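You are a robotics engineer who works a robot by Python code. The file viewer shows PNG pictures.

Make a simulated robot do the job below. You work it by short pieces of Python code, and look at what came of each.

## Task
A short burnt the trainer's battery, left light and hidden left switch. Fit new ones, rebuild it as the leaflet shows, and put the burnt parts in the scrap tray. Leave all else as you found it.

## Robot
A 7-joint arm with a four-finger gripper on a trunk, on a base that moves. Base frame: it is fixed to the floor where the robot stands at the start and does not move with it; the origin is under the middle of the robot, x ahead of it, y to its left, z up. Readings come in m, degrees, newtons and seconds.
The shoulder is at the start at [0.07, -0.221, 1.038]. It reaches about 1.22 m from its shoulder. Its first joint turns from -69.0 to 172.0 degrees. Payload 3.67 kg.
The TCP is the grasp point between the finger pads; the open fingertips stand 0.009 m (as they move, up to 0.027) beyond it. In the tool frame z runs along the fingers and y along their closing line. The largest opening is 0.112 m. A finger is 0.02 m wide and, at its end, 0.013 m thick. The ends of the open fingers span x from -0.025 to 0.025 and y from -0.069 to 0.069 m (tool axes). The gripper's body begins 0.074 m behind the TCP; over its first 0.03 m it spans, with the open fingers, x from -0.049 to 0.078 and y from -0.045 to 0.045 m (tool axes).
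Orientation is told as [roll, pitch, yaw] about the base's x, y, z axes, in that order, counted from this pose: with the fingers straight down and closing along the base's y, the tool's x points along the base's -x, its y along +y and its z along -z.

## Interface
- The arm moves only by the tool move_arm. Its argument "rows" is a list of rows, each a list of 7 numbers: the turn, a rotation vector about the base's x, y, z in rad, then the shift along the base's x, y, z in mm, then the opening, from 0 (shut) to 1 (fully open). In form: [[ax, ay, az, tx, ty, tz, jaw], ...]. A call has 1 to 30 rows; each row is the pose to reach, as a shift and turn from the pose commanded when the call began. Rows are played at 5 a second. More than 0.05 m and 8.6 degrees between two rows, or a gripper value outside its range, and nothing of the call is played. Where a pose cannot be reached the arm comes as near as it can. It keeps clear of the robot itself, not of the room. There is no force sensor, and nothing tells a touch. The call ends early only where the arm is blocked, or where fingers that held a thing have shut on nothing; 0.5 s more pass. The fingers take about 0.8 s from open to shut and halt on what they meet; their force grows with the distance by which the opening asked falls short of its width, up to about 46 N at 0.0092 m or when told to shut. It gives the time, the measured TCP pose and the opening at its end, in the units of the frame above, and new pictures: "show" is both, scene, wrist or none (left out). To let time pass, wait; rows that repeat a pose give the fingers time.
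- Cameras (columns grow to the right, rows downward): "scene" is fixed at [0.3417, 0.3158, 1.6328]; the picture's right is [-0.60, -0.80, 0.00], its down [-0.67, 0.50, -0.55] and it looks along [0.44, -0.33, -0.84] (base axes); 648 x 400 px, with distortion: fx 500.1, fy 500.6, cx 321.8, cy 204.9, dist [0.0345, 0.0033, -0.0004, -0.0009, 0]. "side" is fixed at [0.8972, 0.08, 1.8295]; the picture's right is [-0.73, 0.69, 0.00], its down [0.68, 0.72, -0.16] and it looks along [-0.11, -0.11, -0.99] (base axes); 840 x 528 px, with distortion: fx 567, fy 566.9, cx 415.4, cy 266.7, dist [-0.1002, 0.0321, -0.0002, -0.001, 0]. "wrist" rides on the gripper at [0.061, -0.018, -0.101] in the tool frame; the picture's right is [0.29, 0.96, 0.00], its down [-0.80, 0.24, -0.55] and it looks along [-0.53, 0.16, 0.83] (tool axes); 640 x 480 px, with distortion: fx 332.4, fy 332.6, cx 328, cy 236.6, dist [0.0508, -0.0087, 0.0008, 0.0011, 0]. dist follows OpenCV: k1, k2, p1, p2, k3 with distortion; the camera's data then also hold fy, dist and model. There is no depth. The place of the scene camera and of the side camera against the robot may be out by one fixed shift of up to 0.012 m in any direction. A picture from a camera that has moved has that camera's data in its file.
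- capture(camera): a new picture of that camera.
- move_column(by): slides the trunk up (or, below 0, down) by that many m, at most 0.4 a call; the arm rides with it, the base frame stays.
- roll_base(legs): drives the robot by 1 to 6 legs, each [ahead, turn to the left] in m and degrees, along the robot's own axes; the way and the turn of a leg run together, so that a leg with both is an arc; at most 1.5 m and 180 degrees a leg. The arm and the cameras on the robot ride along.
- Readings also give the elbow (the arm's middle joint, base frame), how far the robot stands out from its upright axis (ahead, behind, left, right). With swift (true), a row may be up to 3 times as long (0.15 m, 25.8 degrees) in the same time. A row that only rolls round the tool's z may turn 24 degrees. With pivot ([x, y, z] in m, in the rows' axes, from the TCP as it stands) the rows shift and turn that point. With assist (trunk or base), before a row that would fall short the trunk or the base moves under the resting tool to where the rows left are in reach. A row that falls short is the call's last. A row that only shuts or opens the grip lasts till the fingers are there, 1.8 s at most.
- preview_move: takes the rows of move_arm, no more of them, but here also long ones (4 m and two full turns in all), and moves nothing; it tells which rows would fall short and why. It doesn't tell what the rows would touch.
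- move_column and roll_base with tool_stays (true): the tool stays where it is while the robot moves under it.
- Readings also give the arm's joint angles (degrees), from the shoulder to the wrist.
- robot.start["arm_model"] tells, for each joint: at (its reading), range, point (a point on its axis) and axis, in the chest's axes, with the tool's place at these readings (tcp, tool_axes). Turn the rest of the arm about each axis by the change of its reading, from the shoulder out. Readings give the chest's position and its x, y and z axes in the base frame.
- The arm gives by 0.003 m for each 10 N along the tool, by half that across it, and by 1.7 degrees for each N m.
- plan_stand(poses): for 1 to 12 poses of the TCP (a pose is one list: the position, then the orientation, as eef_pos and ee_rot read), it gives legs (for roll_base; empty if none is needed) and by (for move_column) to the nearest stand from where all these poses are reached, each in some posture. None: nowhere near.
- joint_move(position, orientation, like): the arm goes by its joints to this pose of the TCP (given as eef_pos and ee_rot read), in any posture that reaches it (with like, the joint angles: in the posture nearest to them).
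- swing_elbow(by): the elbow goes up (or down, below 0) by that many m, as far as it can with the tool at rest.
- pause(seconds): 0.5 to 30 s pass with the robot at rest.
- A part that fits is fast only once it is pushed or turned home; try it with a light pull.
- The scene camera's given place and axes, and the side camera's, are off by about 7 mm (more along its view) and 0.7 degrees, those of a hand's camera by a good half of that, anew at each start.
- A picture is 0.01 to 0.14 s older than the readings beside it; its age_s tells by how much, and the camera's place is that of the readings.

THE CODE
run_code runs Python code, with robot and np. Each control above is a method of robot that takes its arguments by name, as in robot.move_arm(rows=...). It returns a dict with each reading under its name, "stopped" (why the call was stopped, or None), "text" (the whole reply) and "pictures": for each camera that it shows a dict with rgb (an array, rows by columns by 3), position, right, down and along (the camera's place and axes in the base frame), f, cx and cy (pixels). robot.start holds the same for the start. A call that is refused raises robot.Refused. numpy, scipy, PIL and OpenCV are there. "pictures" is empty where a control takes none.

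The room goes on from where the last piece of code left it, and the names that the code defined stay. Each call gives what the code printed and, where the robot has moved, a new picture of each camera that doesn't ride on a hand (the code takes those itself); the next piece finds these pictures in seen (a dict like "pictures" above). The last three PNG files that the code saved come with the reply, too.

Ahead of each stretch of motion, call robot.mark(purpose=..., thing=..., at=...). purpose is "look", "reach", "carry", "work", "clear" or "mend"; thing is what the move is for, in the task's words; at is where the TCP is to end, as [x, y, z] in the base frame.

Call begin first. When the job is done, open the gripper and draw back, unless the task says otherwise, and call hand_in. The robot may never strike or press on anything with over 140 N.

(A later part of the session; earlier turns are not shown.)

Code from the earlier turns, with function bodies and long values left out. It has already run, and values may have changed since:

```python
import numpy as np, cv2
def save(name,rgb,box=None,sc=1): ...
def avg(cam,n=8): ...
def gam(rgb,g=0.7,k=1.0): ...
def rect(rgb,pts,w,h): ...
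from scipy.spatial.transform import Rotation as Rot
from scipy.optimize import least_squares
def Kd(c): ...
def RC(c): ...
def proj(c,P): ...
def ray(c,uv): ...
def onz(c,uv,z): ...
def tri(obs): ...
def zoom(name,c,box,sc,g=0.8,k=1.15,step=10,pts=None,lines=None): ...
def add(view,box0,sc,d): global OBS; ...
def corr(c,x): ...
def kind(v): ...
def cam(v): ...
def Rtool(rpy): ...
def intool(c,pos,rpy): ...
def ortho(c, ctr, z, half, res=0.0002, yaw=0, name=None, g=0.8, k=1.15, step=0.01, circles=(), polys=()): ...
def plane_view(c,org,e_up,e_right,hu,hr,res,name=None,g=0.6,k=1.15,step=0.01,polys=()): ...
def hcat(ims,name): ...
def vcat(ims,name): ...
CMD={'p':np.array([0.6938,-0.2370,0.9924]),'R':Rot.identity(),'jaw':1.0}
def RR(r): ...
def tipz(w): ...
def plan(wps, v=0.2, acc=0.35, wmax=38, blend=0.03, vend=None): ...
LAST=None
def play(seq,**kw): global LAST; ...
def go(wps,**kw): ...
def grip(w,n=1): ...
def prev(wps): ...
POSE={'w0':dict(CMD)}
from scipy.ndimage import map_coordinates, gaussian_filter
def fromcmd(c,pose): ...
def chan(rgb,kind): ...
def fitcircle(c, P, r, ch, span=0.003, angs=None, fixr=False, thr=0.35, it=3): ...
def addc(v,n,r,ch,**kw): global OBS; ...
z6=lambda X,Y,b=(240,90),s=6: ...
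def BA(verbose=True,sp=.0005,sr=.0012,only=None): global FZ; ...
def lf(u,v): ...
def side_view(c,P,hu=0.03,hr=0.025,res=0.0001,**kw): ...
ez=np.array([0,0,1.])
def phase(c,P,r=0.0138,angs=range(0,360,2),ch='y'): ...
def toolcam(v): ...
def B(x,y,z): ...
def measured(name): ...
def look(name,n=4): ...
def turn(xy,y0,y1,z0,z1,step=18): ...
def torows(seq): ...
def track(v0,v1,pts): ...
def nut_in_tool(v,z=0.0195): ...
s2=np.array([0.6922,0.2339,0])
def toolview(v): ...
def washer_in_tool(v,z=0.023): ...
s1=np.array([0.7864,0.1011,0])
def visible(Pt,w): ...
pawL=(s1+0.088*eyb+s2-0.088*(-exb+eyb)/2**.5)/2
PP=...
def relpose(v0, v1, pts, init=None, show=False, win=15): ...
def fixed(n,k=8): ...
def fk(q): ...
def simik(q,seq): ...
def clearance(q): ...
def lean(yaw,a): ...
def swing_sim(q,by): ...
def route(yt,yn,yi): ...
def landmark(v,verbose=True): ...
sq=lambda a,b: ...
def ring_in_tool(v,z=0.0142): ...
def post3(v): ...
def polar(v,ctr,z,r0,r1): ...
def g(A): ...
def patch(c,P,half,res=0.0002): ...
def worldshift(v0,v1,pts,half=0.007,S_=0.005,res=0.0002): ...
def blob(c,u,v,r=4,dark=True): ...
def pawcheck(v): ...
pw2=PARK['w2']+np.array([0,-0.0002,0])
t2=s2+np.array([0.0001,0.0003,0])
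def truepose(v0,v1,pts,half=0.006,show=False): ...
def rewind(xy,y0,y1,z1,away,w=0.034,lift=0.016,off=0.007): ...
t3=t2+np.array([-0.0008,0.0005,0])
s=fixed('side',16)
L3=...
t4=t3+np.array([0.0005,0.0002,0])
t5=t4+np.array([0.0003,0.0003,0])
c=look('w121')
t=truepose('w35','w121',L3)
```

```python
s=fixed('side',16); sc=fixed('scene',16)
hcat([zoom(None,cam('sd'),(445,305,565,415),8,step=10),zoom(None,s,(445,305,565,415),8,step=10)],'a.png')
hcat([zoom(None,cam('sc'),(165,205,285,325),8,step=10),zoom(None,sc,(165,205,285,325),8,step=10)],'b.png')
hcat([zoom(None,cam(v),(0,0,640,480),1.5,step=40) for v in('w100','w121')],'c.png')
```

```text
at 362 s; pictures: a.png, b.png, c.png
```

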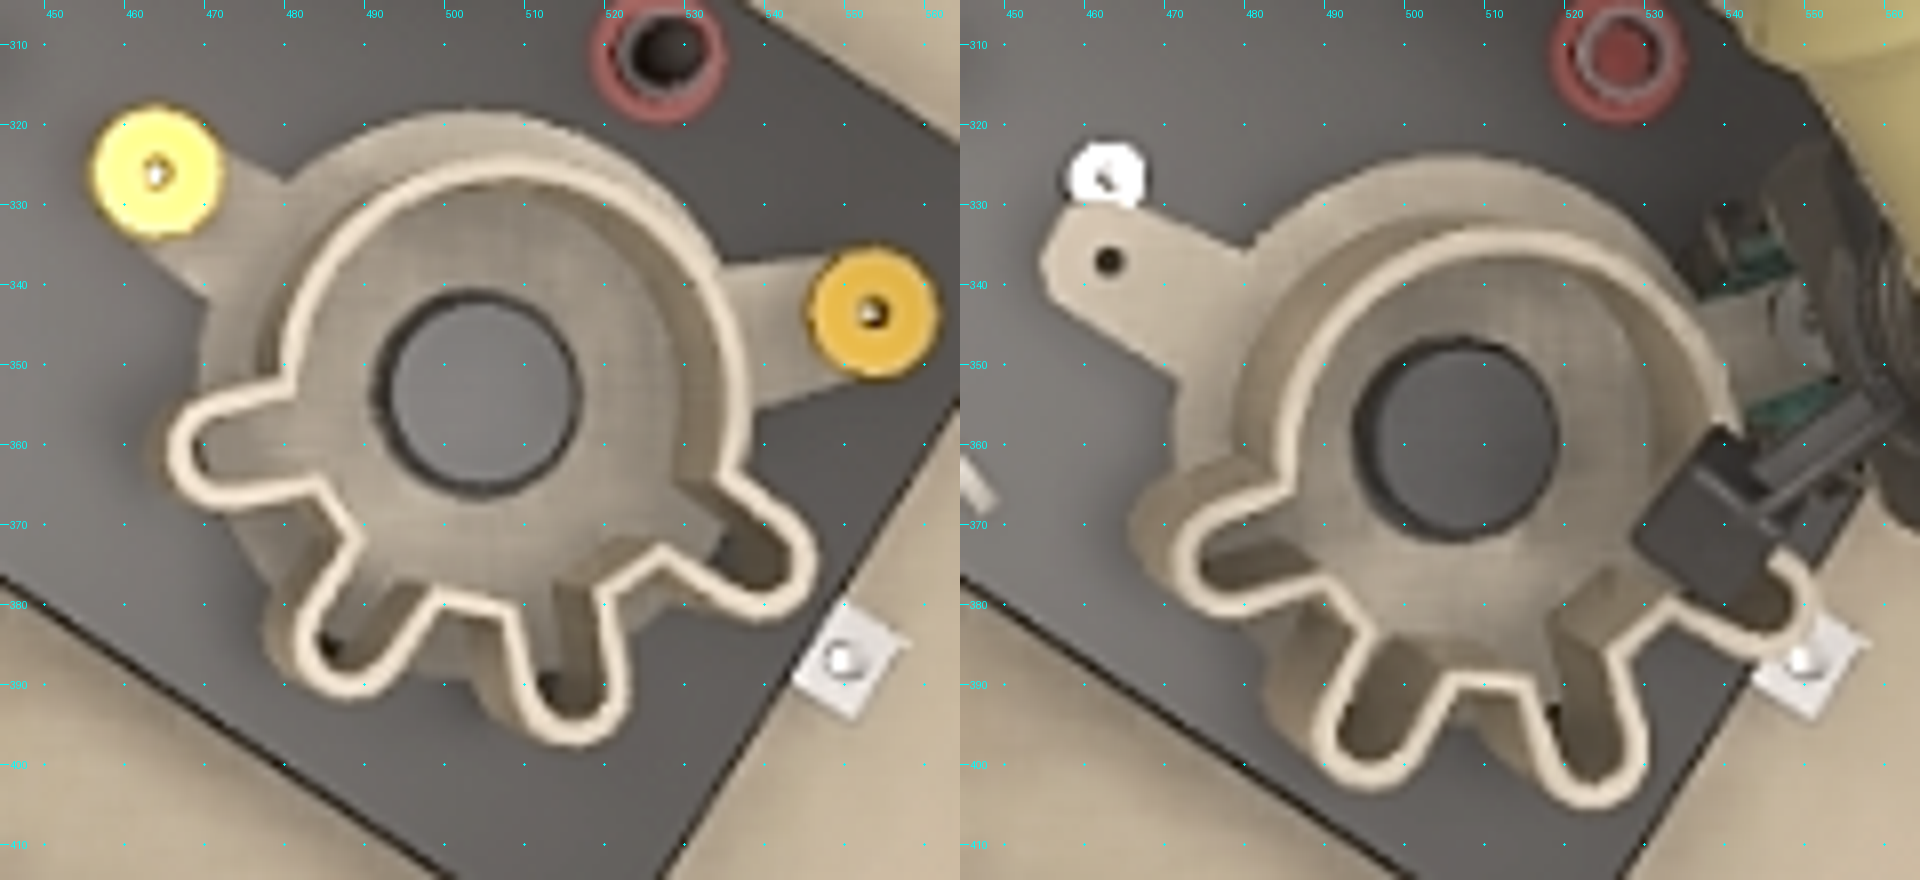

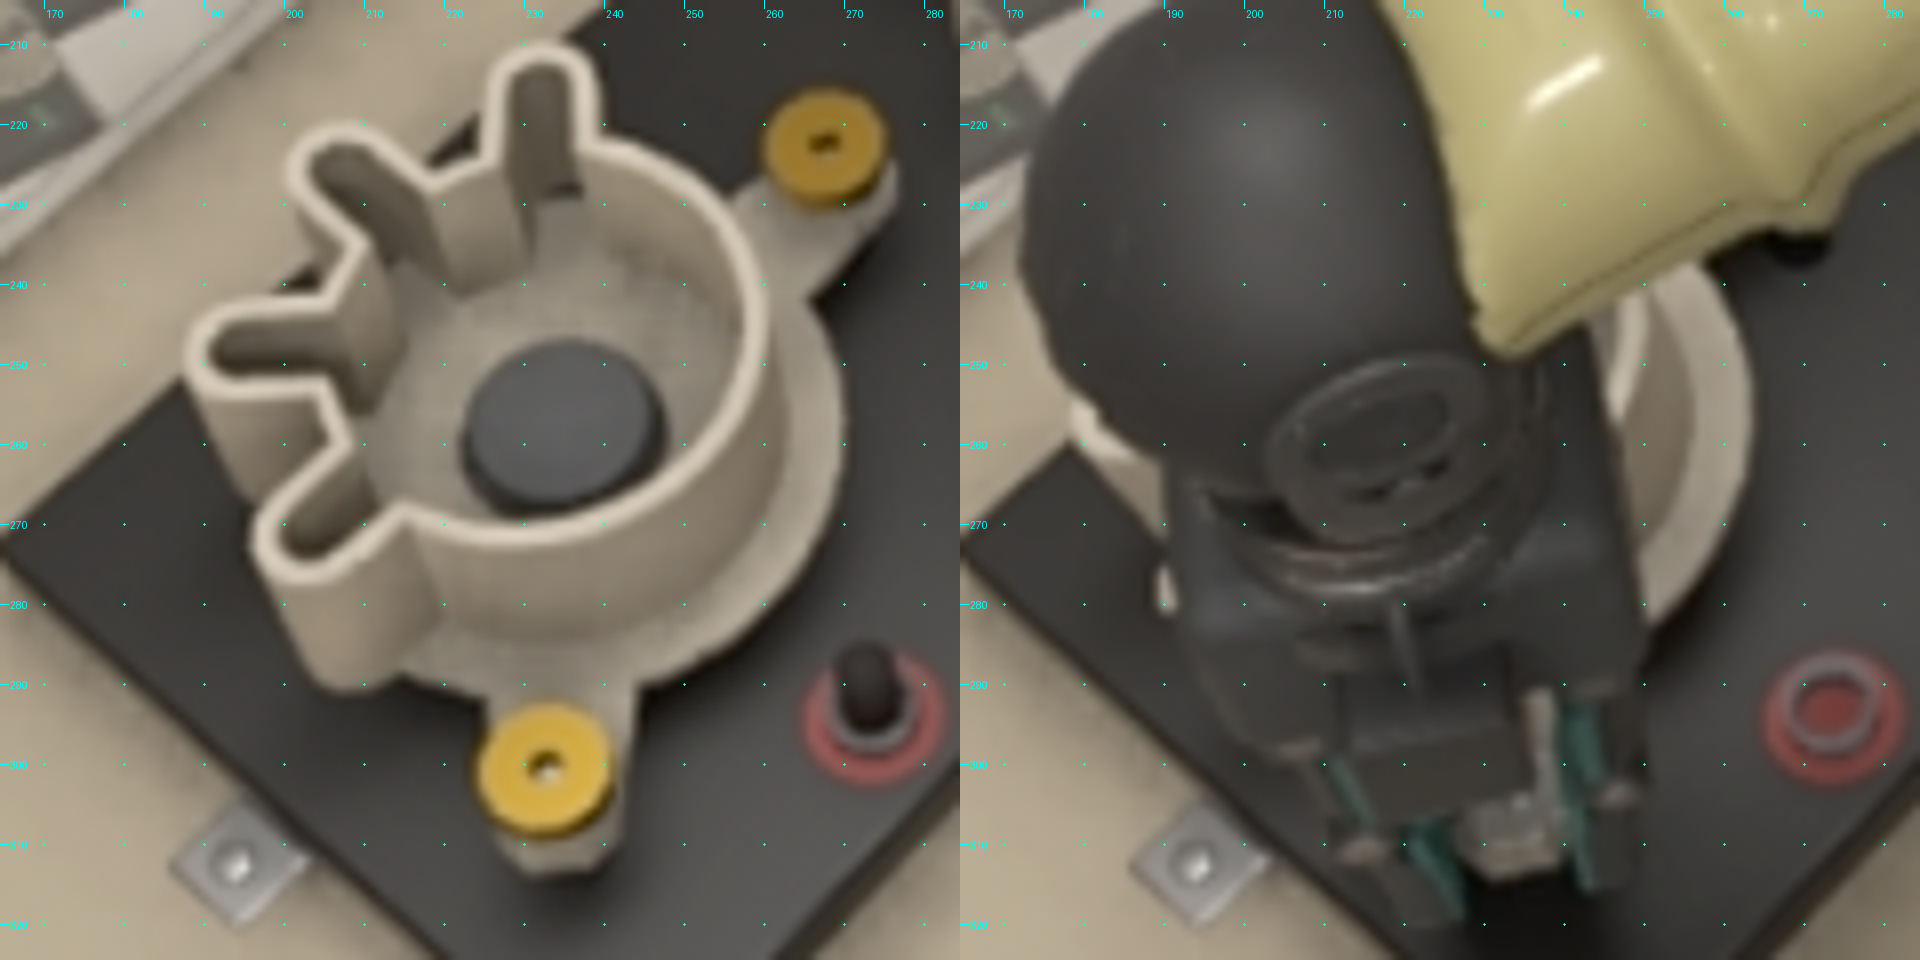

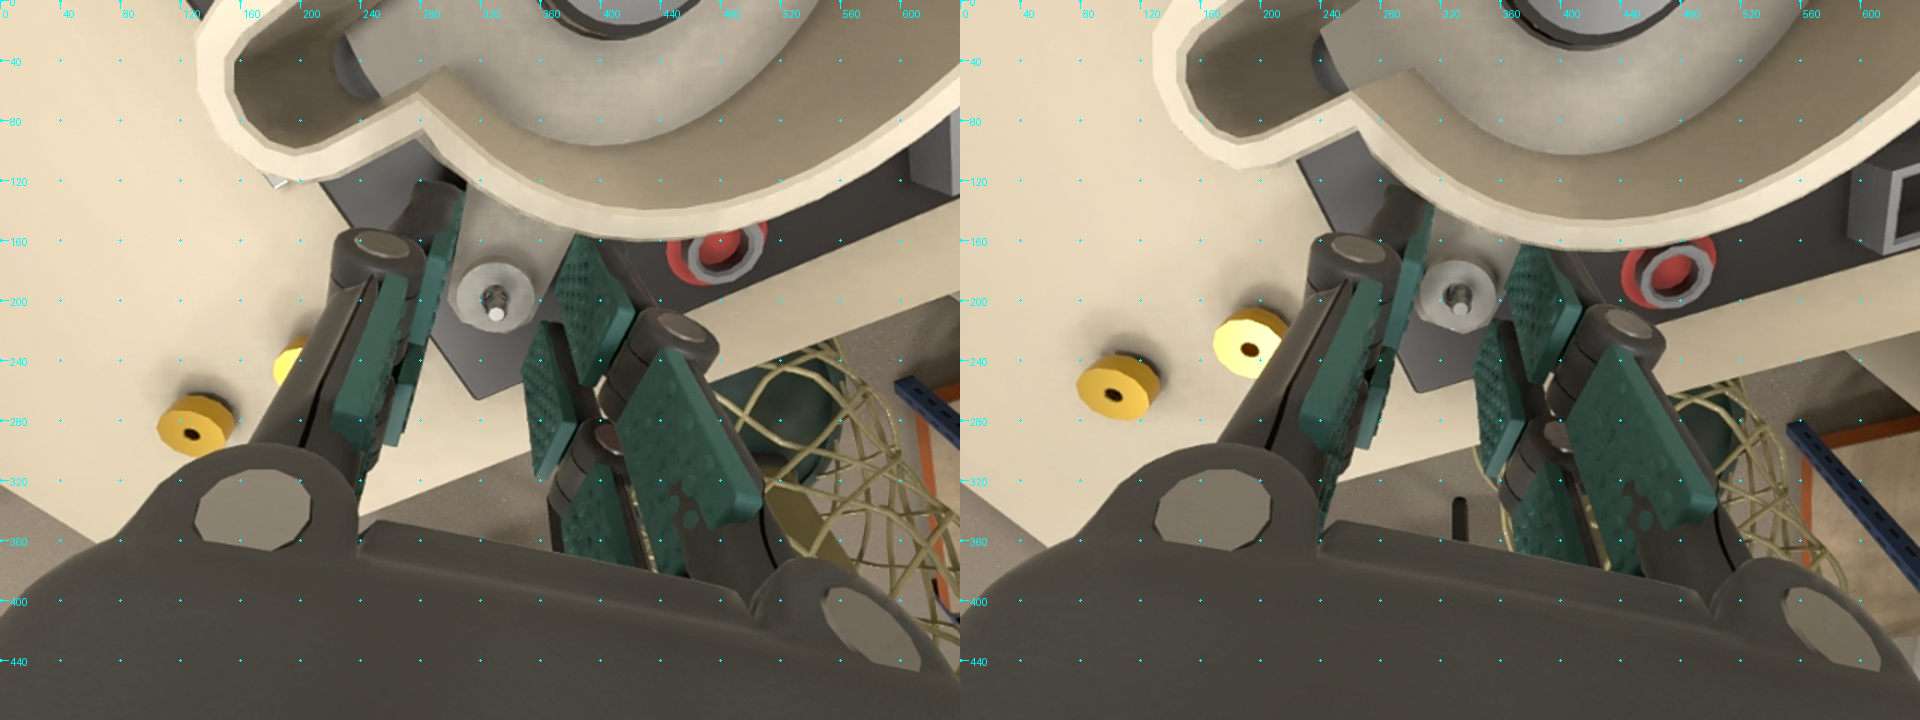

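```python
Z=lambda X,Y:np.array([445+X/8-.5,305+Y/8-.5])
prs=[((288,386),(327,488),.856),((320,489),(366,585),.856),((356,541),(408,634),.856),((437,599),(495,680),.856),((510,610),(567,682),.856),((607,590),(657,655),.856),((662,554),(712,610),.856),((285,182),(291,249),.8068),((208,297),(216,381),.8068)]
PM=np.array([onz(cam('sd'),Z(*a),z) for a,b,z in prs]+[[0.7866,0.101,0.8055]]); UM=np.array([Z(*b) for a,b,z in prs]+[Z(148,261)])
piv=np.array([0.6922,0.2338,0.8048])
Tp=lambda x,P:Rot.from_rotvec(x[3:]).apply(np.array(P)-piv)+piv+x[:3]
o=least_squares(lambda x:np.r_[(proj(s,Tp(x,PM))-UM).ravel()/.3,x[:3]/0.0006],np.zeros(6),x_scale=.001); print(np.round(o.x[:3]*1000,1),np.round(np.degrees(o.x[3:]),2),o.cost)
# rim centre line from the first side picture, for a dense fit
g0=gaussian_filter(cam('sd')['rgb'].astype(float).mean(2),0.6); from scipy.ndimage import gaussian_laplace
def ridge(c): 
    g=c['rgb'].astype(float).mean(2); return np.clip(-gaussian_laplace(g,1.1),0,None)*(gaussian_filter(g,0.7)>0.8*np.percentile(g[320:400,465:550],99))
r0=ridge(cam('sd')); vv,uu=np.nonzero(r0>0.55*np.percentile(r0[320:400,465:550],99.5)); Pq=onz(cam('sd'),np.c_[uu,vv].astype(float),0.856)
dd=np.hypot(*(Pq-pawL)[:,:2].T); RIM=Pq[(dd>0.04)&(dd<0.078)&(np.hypot(*(Pq-s1)[:,:2].T)>0.03)&(np.hypot(*(Pq-s2)[:,:2].T)>0.03)]
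def pawfit(s,x0):
    R_=gaussian_filter(ridge(s),0.5); R_/=np.percentile(R_[320:410,465:555],99.5); hole=blob(s,*proj(s,Tp(x0,PM[-1]))[0])
    def f(x):
        uv=proj(s,Tp(x,RIM)); return np.r_[np.sqrt(np.clip(1.3-map_coordinates(R_,[uv[:,1],uv[:,0]],order=3),1e-3,None))*1.5,(proj(s,Tp(x,PM[-1]))[0]-hole)/.15,x[:3]/0.0005]
    o=least_squares(f,x0,x_scale=.001); print(len(RIM),np.round(o.x[:3]*1000,1),np.round(np.degrees(o.x[3:]),2)); return o.x
xp=pawfit(s,o.x)
for nm,P in(('centre',pawL+ez*0.8068),('inner',PM[-1]),('gp',np.array([0.7653,0.1427,0.8536]))): print(nm,Tp(xp,P),Tp(o.x,P))
for y in(-0.014,0.014):
    P=s2+RR(148).apply([-0.025,y,0])+ez*0.8068; print(y,Tp(xp,P),Tp(o.x,P))
zoom('a.png',s,(445,305,565,415),8,pts=proj(s,Tp(xp,RIM[::4])))
```

```text
[0.1 0.7 0.1] [-7.69  1.5   6.45] 10.799752926418739
326 [-0.3  0.6  0.1] [-7.26  1.78  6.57]
centre [0.7713 0.1969 0.8098] [0.7717 0.1969 0.8106]
inner [0.801  0.1142 0.8185] [0.8012 0.1142 0.82  ]
gp [0.7762 0.1591 0.8618] [0.7762 0.1594 0.8629]
-0.014 [0.7205 0.2366 0.8059] [0.7209 0.2366 0.8061]
0.014 [0.7085 0.2115 0.8094] [0.7089 0.2116 0.8098]
at 362 s; pictures: a.png
```

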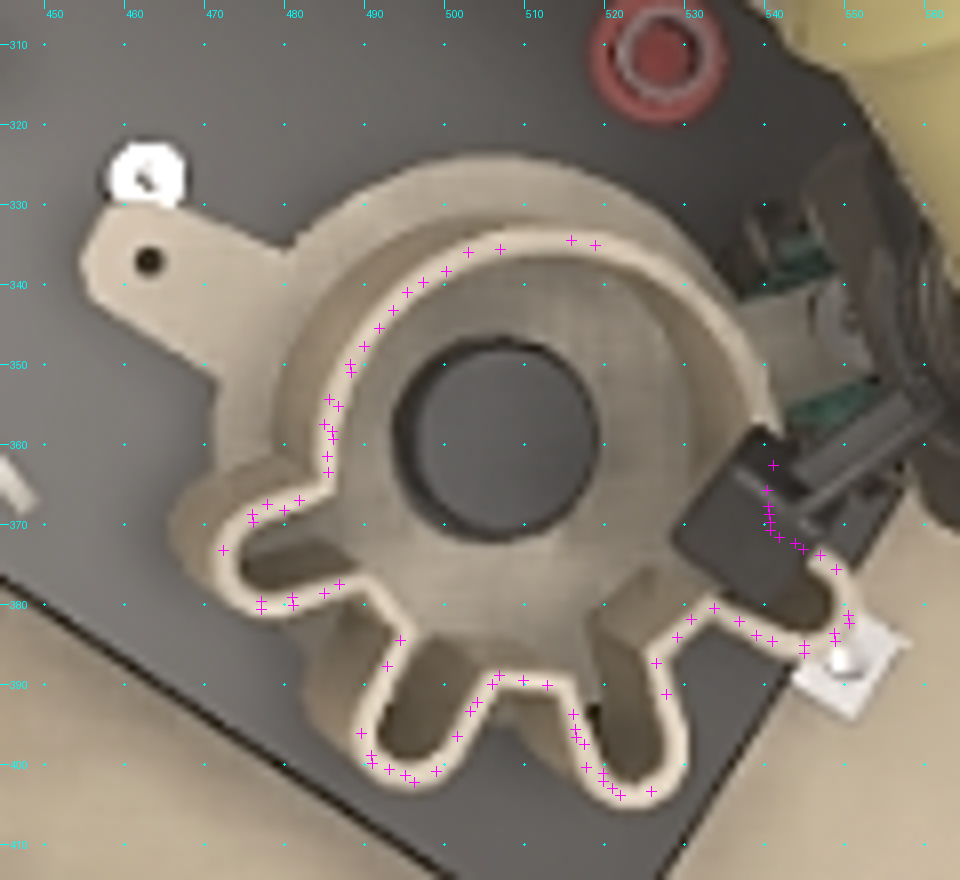

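```python
xp=(xp+o.x)/2
Rp=Rot.from_rotvec(xp[3:]); G0=np.array([0.6920,0.2338,0.8353])
pT=Tp(xp,G0); RT=Rp*RR(148.5); print(pT,RT.as_euler('xyz',degrees=True))
go([(pT+ez*0.0003,RT,0.025)],v=0.02,wmax=12)
c=look('w122'); print(washer_in_tool('w122',z=0.0235))
s=fixed('side',16); xp2=pawfit(s,xp); print(Tp(xp2,G0))
hcat([zoom(None,cam(v),(250,100,450,270),4.5,step=20,g=0.6) for v in('w100','w122')],'a.png')
PQ=[(281,85,.856),(279,62,.856),(199,120,.856),(197,98,.856),(157,45,.856),(138,75,.856),(430,159,.856),(430,140,.856),(350,140,.856),(540,130,.856),(620,78,.856),(297,45,.8068),(410,96,.8068),(410,26,.8068),(254,64,.8068),(480,60,.8068)]
relpose('w100','w122',PQ,show=True)
hcat([zoom(None,cam(v),(0,0,640,480),1.5,step=40) for v in('w100','w122')],'c.png')
```

```text
[0.6925 0.2384 0.8351] [  7.3574   2.0871 155.1516]
t=363.4 rows=4 cmd=[0.6925 0.2384 0.8354] rpy=[  7.4   2.1 155.2] err_mm=[ 0.4  0.5 -0.6] err_deg=[-0.13  0.05 -0.26] open=0.0251 j=[107.3, -0.9, 70.5, 83.4, -70.0, -81.1, -76.6] stopped=None
w122 meas - cmd [0.83 0.68 0.09] [-0.09  0.04 -0.19]
(array([-0.28,  1.65]), np.float64(4.36), 55)
326 [-0.5  0.4  0. ] [-6.72  1.23  6.72]
[0.6919 0.2378 0.8351]
[0.9  0.76 0.83 0.97 0.96 0.93 0.94 0.94 0.96 0.99 0.97 0.38 0.96 0.91 0.74 0.94] [ -0.6   0.6  -0.1   1.9   0.6  -1.1   0.4  -0.2  -0.1  -0.2  -1.9  -5.5  10.4   0.    0.    0.4   2.5   1.7  -2.4   0.2  -0.   -1.   -0.5  -9.7  -4.8   0.5
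   6.6   0.3   4.3 -11.9]
w100 -> w122 shift mm [-0.35  0.39 -4.67] turn deg [-1.91  4.03 -0.75] n 15 cost 213.5
at 363 s; pictures: scene, side, a.png, c.png
```

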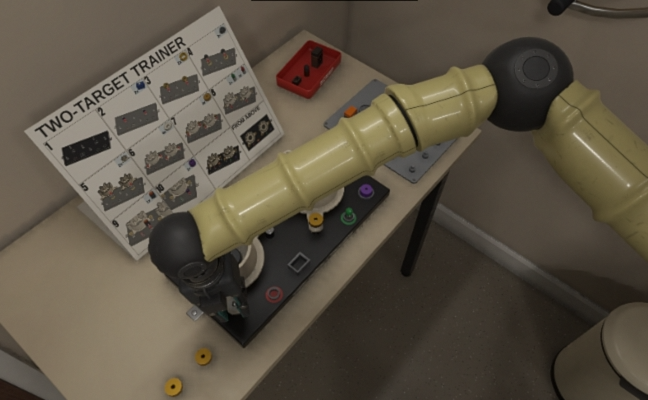

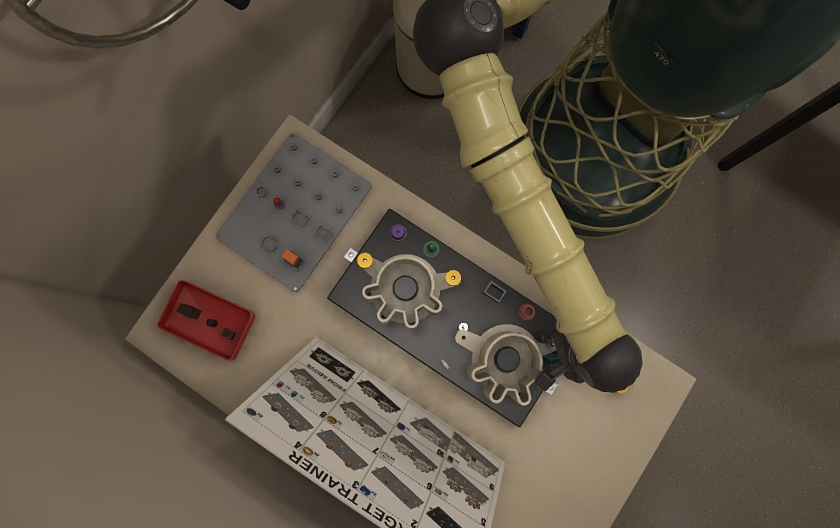

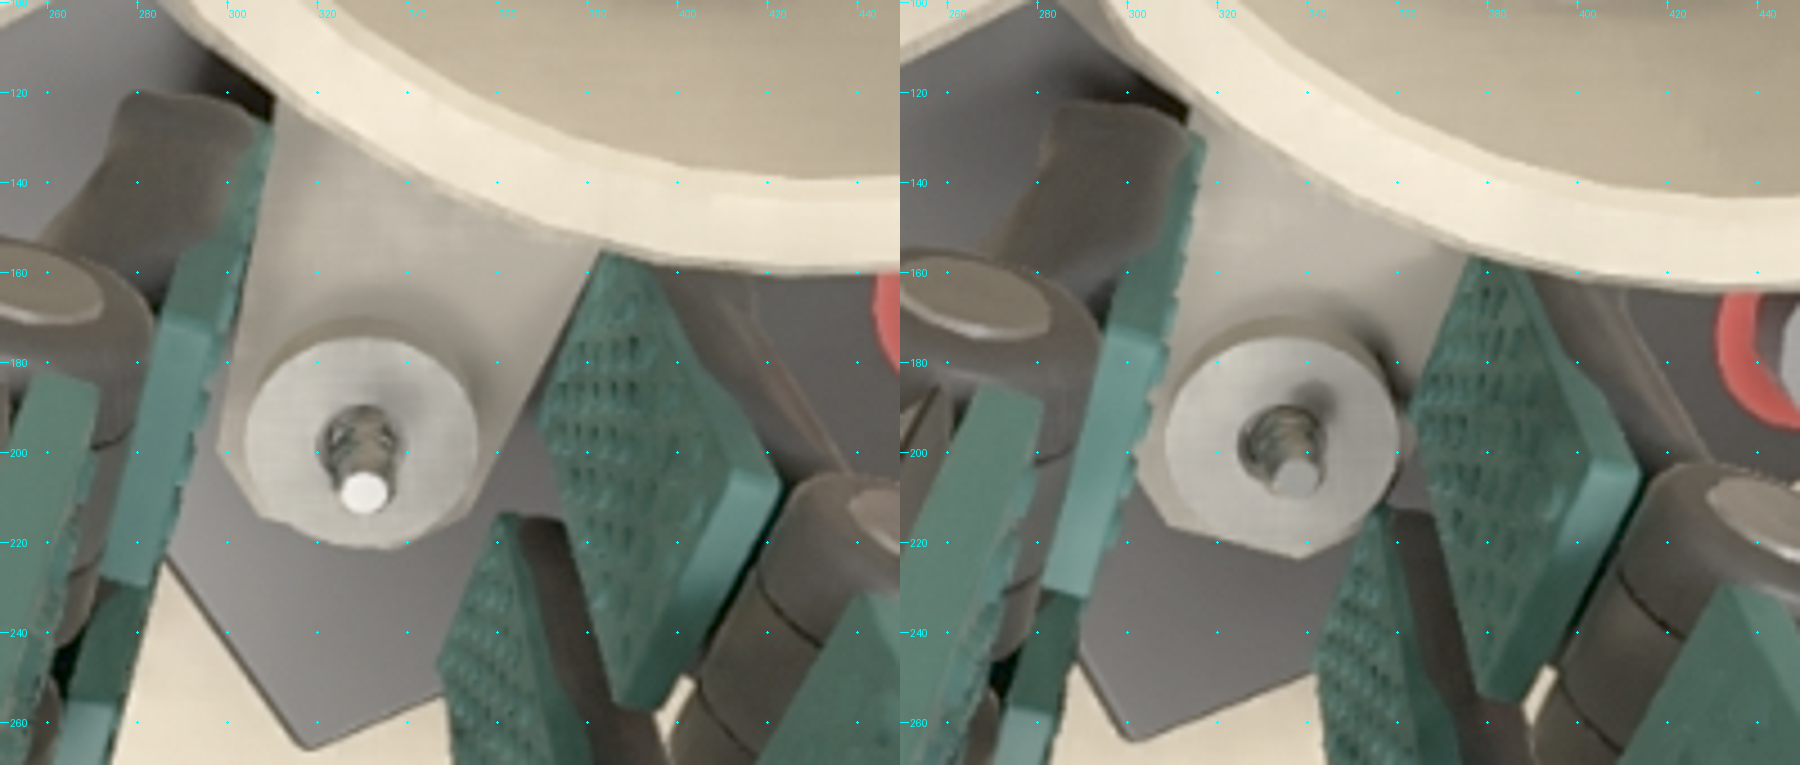

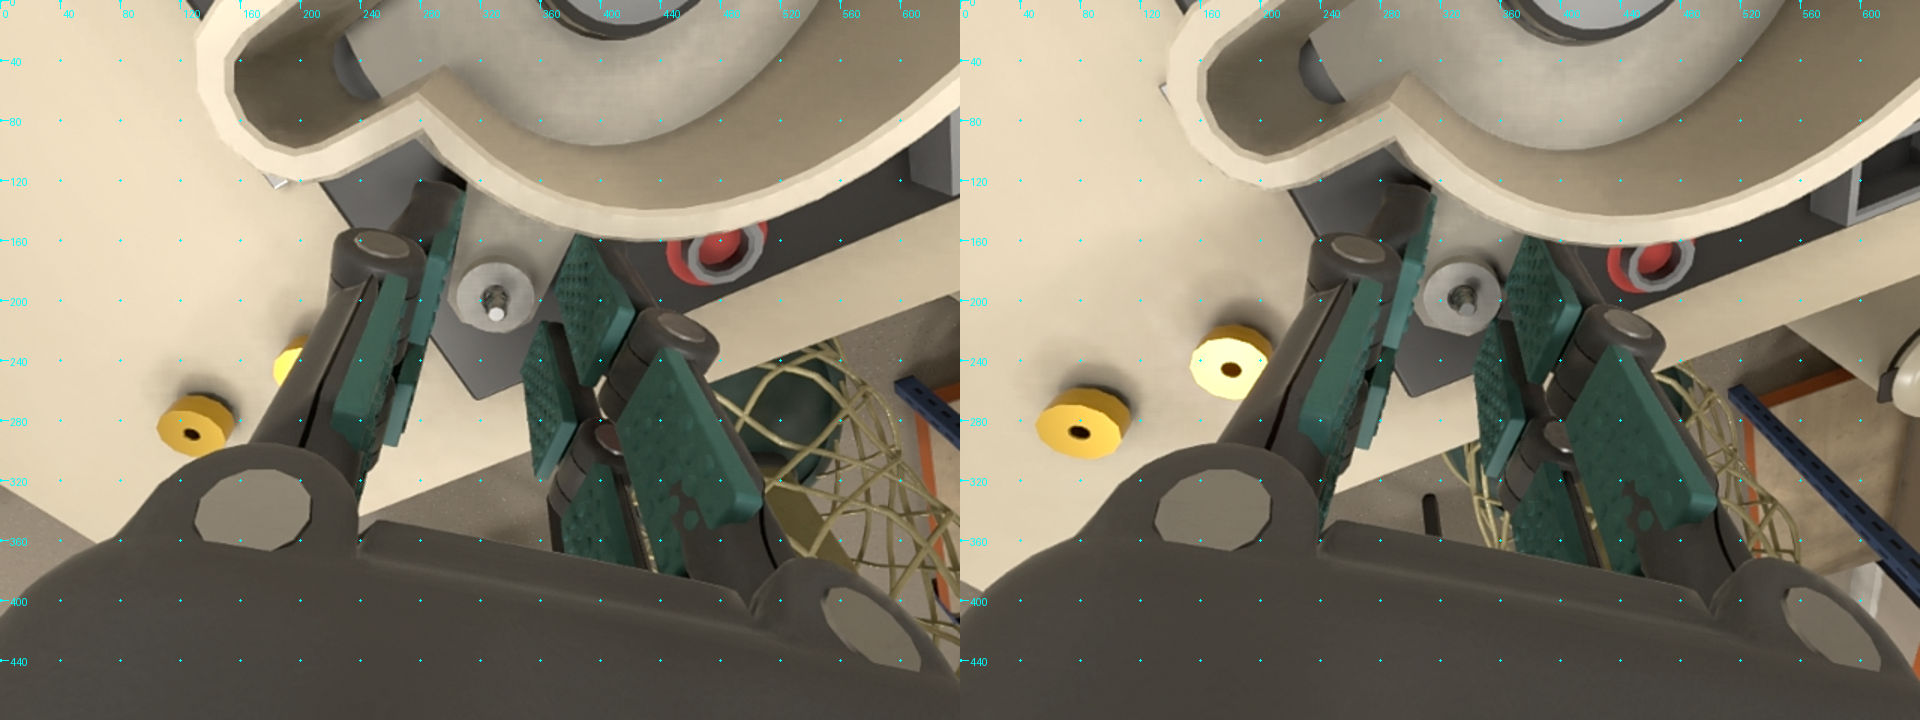

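```python
pT2=CMD['p']+RT.apply([0,0.0016,0])-ez*0.0002
play([(pT2,RT,0.025/0.112),(pT2,RT,0.015/0.112)])
c=look('w123'); print(washer_in_tool('w123',z=0.0235))
hcat([zoom(None,cam(v),(250,100,450,270),4.5,step=20,g=0.6) for v in('w99','w123')],'a.png')
assert 0.0185<LAST['opening']<0.0205
robot.mark(purpose='mend',thing='park the outer washer',at=[0.6002,0.3402,0.788])
go([(pT2+ez*0.02,None,None),(t2+ez*0.876,152,None),(t2+np.array([-0.02,0.023,0.878]),None,None),(pw2+ez*0.84,148,None),(pw2+ez*0.7880,None,None)],v=0.14,acc=0.12,blend=0.01)
c=look('w124'); print(washer_in_tool('w124',z=0.0235))
hcat([zoom(None,cam(v),(240,110,440,270),3,step=20) for v in('w123','w124','w97')],'a.png')
s=fixed('side',16); sc=fixed('scene',16)
zoom('b.png',s,(420,300,600,420),7,step=10)
```

```text
t=364.1 rows=2 cmd=[0.6918 0.237  0.8354] rpy=[  7.4   2.1 155.2] err_mm=[ 0.6 -0.9  0.3] err_deg=[-0.    0.1  -0.25] open=0.0192 j=[107.4, -0.7, 70.4, 83.6, -70.0, -81.0, -76.5] stopped=None
w123 meas - cmd [ 0.06 -0.46  0.51] [-0.05  0.09 -0.16]
(array([0.12, 0.09]), np.float64(4.36), 55)
t=367.5 rows=15 cmd=[0.6002 0.3402 0.788 ] rpy=[  0.   0. 148.] err_mm=[-0.4 -1.3 -0.4] err_deg=[0.38 0.23 0.1 ] open=0.0192 j=[105.6, -7.9, 70.7, 87.7, -72.5, -69.8, -58.3] stopped=None
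w124 meas - cmd [ 0.35 -1.31 -0.38] [0.21 0.16 0.09]
(array([ 0.26, -0.22]), np.float64(4.06), 67)
at 368 s; pictures: scene, side, a.png, b.png
```

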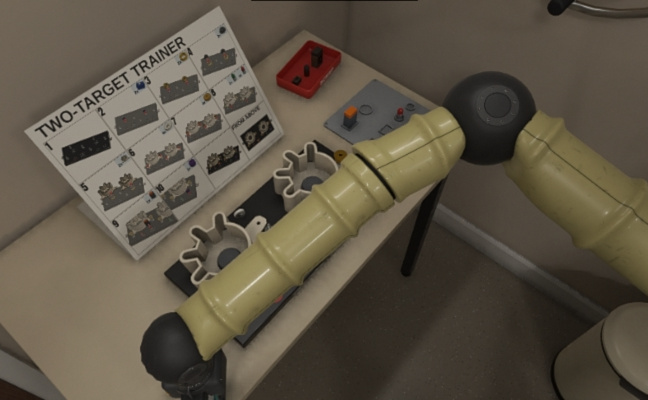

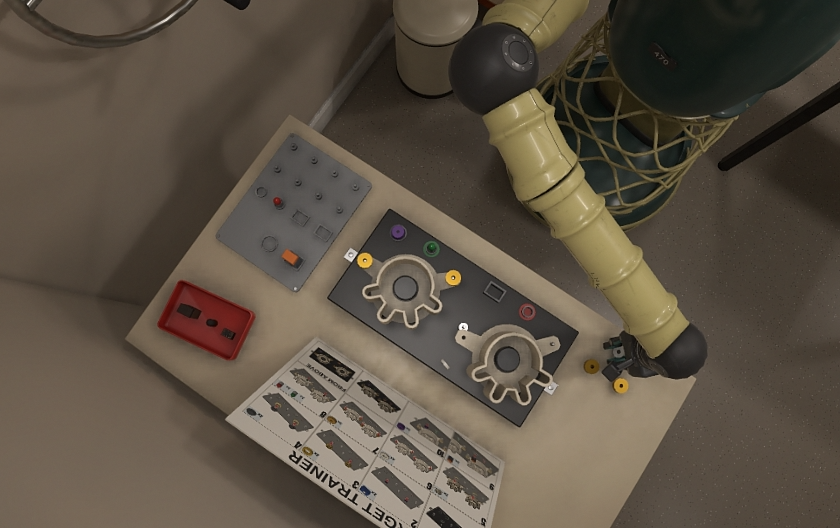

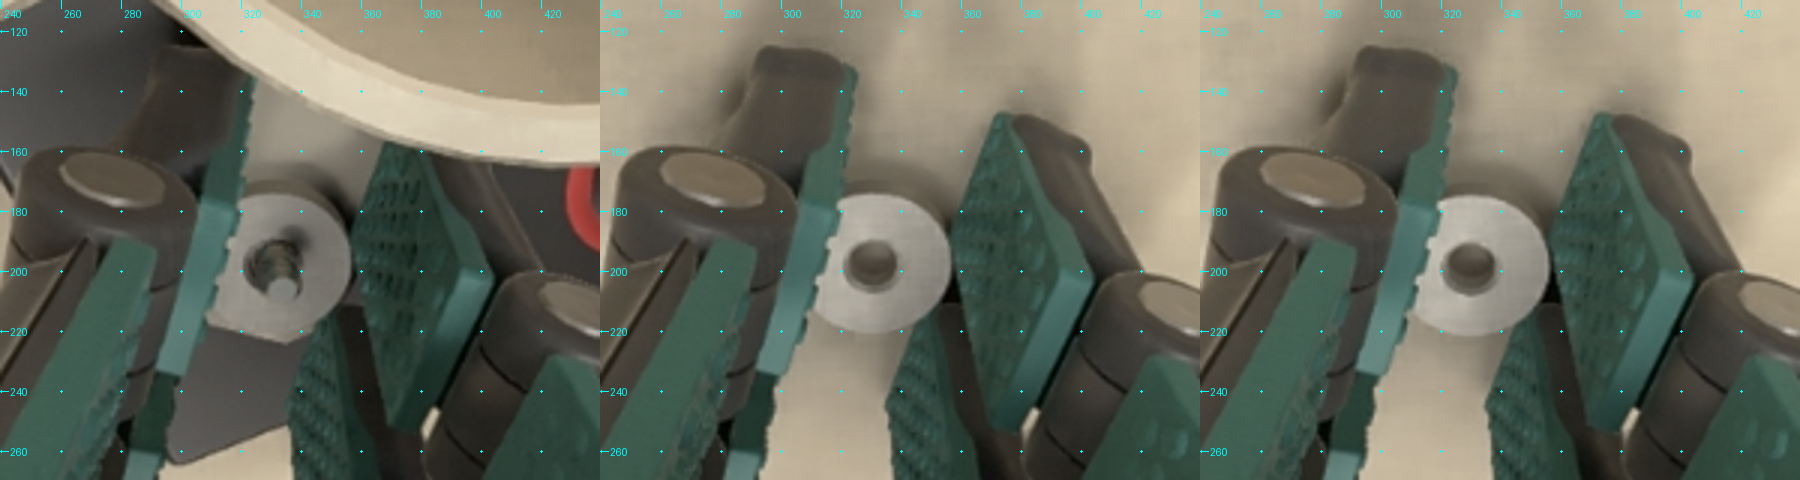

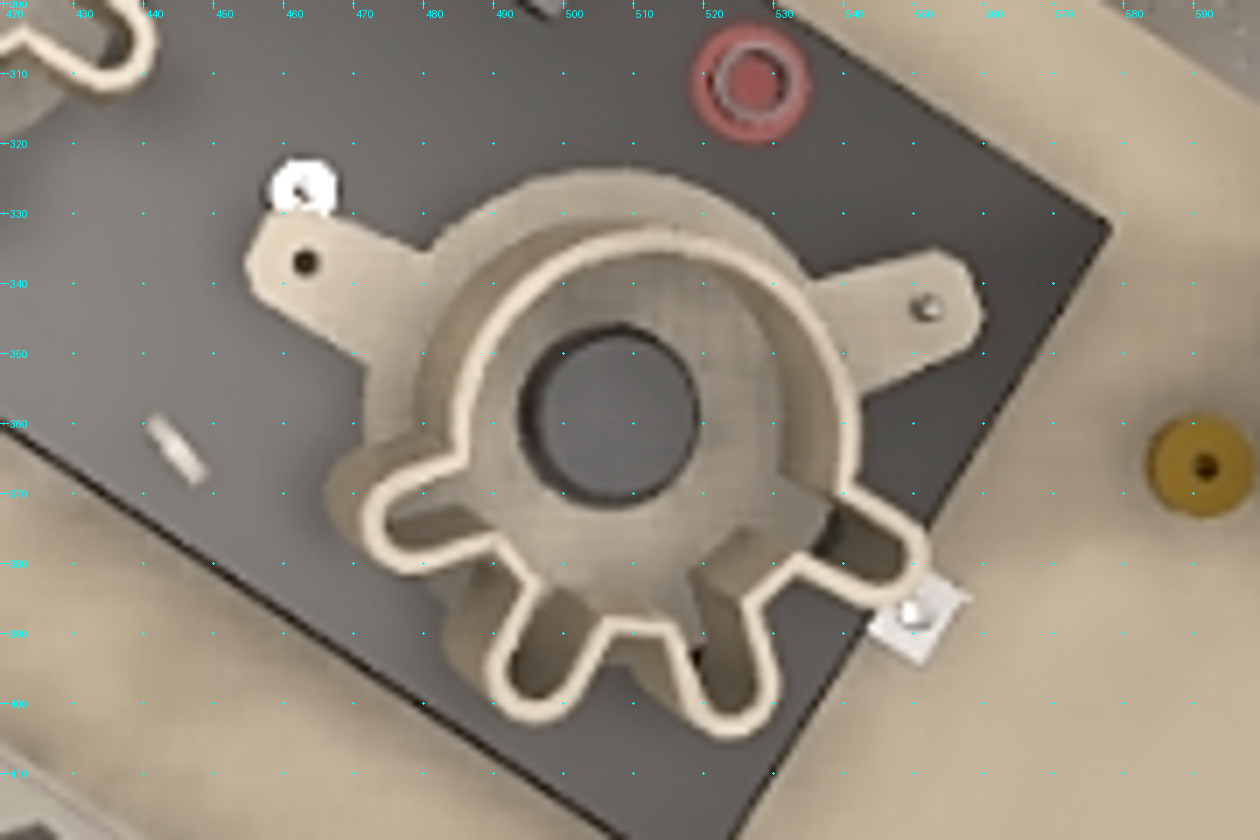

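```python
xp=pawfit(s,xp2)
print(tri([(s,blob(s,463,337)),(sc,blob(sc,*proj(sc,Tp(xp,PM[-1]))[0],r=3))]),Tp(xp,PM[-1]))
hcat([zoom(None,sc,(170,195,290,295),8,pts=proj(sc,Tp(xp,np.r_[RIM[::4],PM[-1:]]))),zoom(None,sc,(225,200,255,230),20,g=0.6,step=5)],'a.png')
SW,SCW=s,sc
Rp=Rot.from_rotvec(xp[3:]); pG=Tp(xp,np.array([0.7655,0.1428,0.8536])); RG=Rp*RR(178.8); up=Rp.apply(ez); print(pG,RG.as_euler('xyz',degrees=True))
grip(0.031); c=look('w125'); print(washer_in_tool('w125'))
robot.mark(purpose='mend',thing='lift off the left target (paw)',at=[float(a) for a in pG])
go([(pw2+ez*0.85,None,None),((0.66,0.28,0.915),165,None),(pG+up*0.058,RG,0.028),(pG+up*0.036,None,None)],v=0.18,acc=0.25,blend=0.02)
c=look('w126')
uv=proj(c,Tp(xp,RIM)); ok=(uv[:,0]>0)&(uv[:,0]<640)&(uv[:,1]>0)&(uv[:,1]<480)
zoom('b.png',c,(0,0,640,480),2,step=40,pts=uv[ok][::2])
```

```text
326 [-0.6  0.3 -0.1] [-6.66  1.12  6.69]
(array([0.8007, 0.1143, 0.8193]), [array([0., 0.]), array([ 0., -0.])]) [0.8009 0.1141 0.8182]
[0.7757 0.1585 0.8617] [   6.6137   -1.365  -174.5769]
t=368.1 rows=1 cmd=[0.6002 0.3402 0.788 ] rpy=[  0.   0. 148.] err_mm=[-0.9 -0.9 -0.4] err_deg=[ 0. -0. -0.] open=0.0309 j=[105.7, -8.0, 70.6, 87.7, -72.6, -69.8, -58.1] stopped=None
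w125 meas - cmd [-1.04 -0.65 -0.65] [ 0.02 -0.01  0.04]
(array([-1.38, -0.41]), np.float64(3.97), 72)
t=371.3 rows=14 cmd=[0.7761 0.1627 0.8974] rpy=[   6.6   -1.4 -174.6] err_mm=[ 0.4 -1.   0.8] err_deg=[0.01 0.04 0.08] open=0.0279 j=[107.0, 6.1, 74.8, 78.2, -72.2, -87.5, -117.2] stopped=None
w126 meas - cmd [ 0.61 -0.73  0.77] [-0.04  0.03  0.06]
at 371 s; pictures: scene, side, a.png, b.png
```

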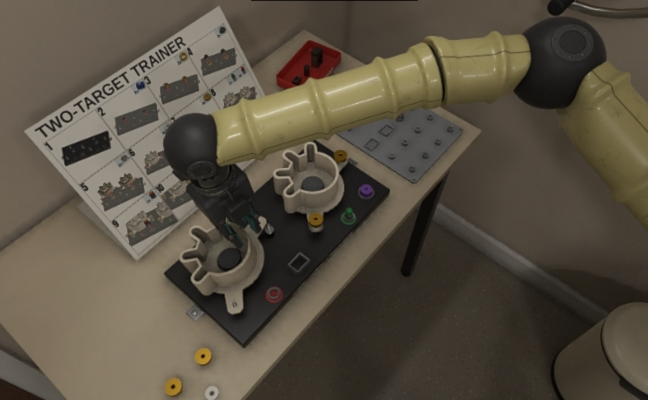

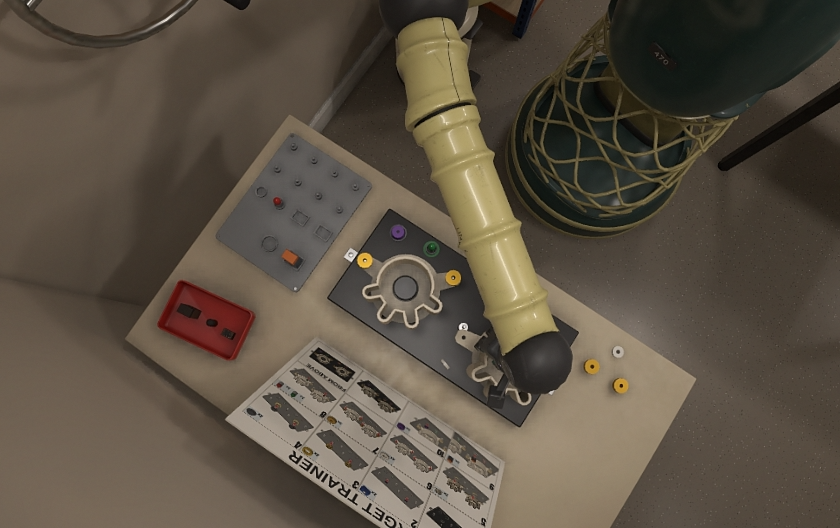

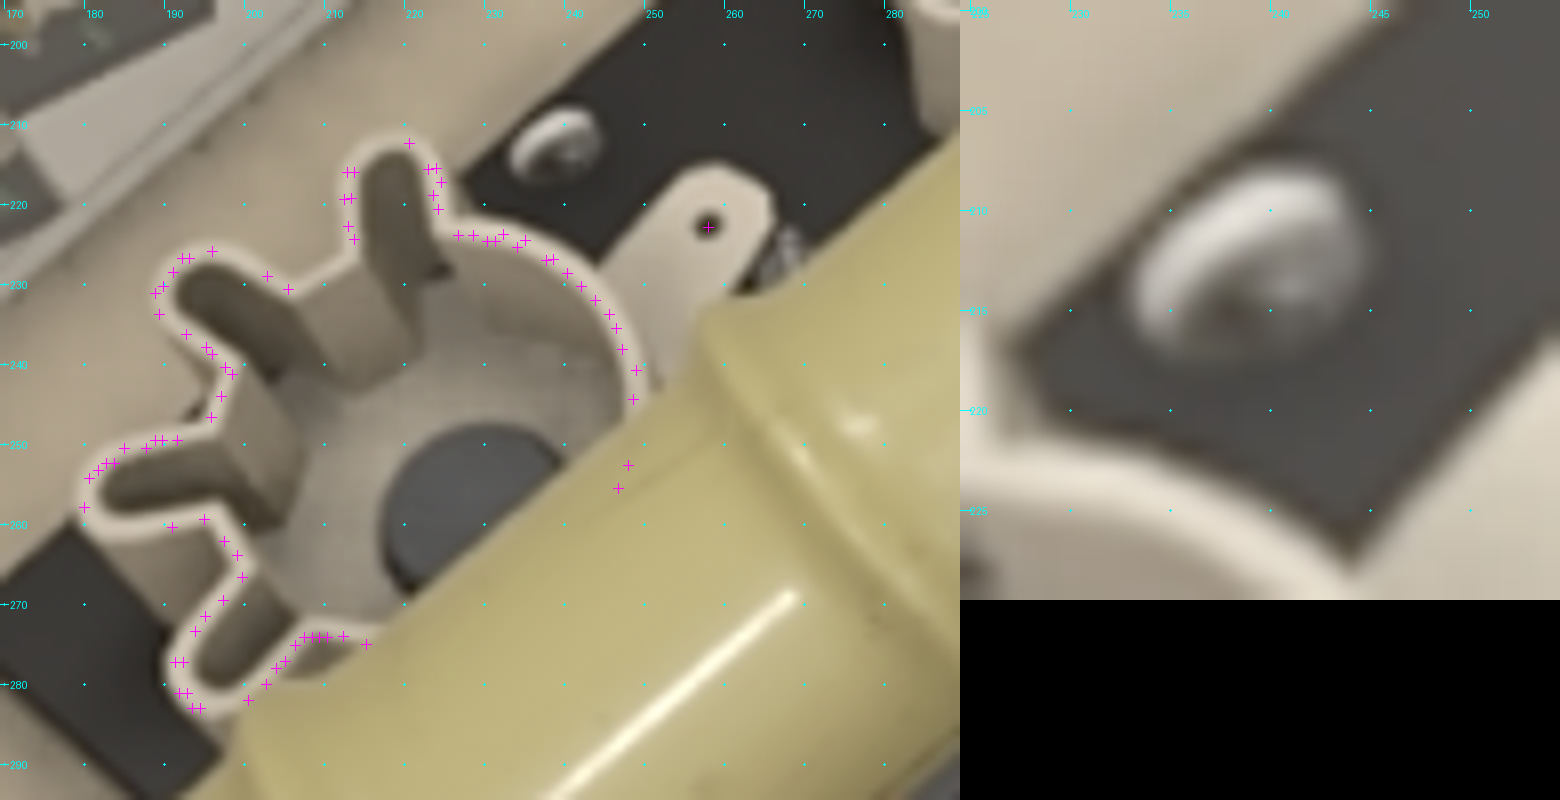

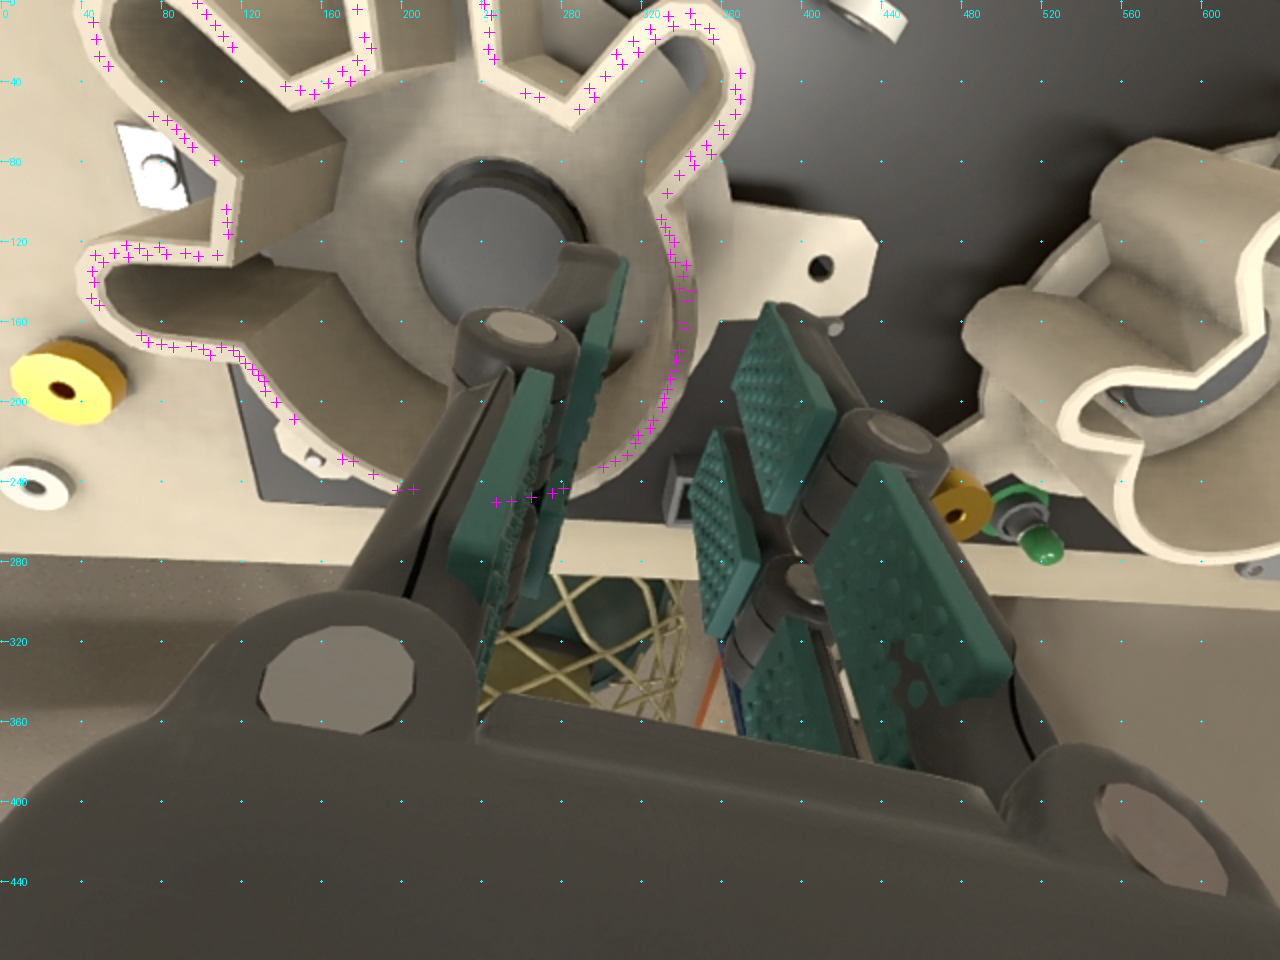

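```python
RG=Rp*RR(177.15); pG=Tp(xp,np.array([0.7656,0.1429,0.8545]))+np.array([-0.0003,0.0004,0])
go([(pG,RG,None)],v=0.06)
c=look('w127'); x=relpose('w44','w127',PP,show=True); relpose('w44','w86',PP)
hcat([zoom(None,cam(v),(0,0,640,480),1.5,step=40) for v in('w90','w127')],'c.png')
```

```text
t=372.5 rows=4 cmd=[0.7755 0.1591 0.8626] rpy=[   6.7   -1.2 -176.2] err_mm=[ 0.2 -1.2  0.7] err_deg=[-0.34 -0.1   0.12] open=0.0279 j=[105.4, 6.2, 73.3, 79.1, -73.8, -85.6, -114.9] stopped=None
w127 meas - cmd [ 0.67 -1.01  0.57] [-0.24 -0.03  0.16]
[0.98 0.95 0.93 0.88 0.97 0.97 0.95 0.98 0.95 0.84 0.86 0.92 0.98 0.96 0.97 0.88] [ 0.2  0.2 -0.1  0.1 -0.6 -0.2  0.6 -0.4  0.   0.4  0.3 -0.  -0.1 -0.1 -0.5  0.   0.   0.1  0.1 -0.3  0.7 -0.1 -0.4  0.2 -0.6 -0.1 -0.1 -0.2  0.2 -0.1  0.
  0.7]
w44 -> w127 shift mm [ 0.36  0.01 -1.78] turn deg [-0.21 -0.76  1.24] n 16 cost 12.1
w44 -> w86 shift mm [ 0.23  0.13 -1.76] turn deg [ 0.06 -0.34  1.04] n 16 cost 8.5
at 373 s; pictures: scene, side, c.png
```

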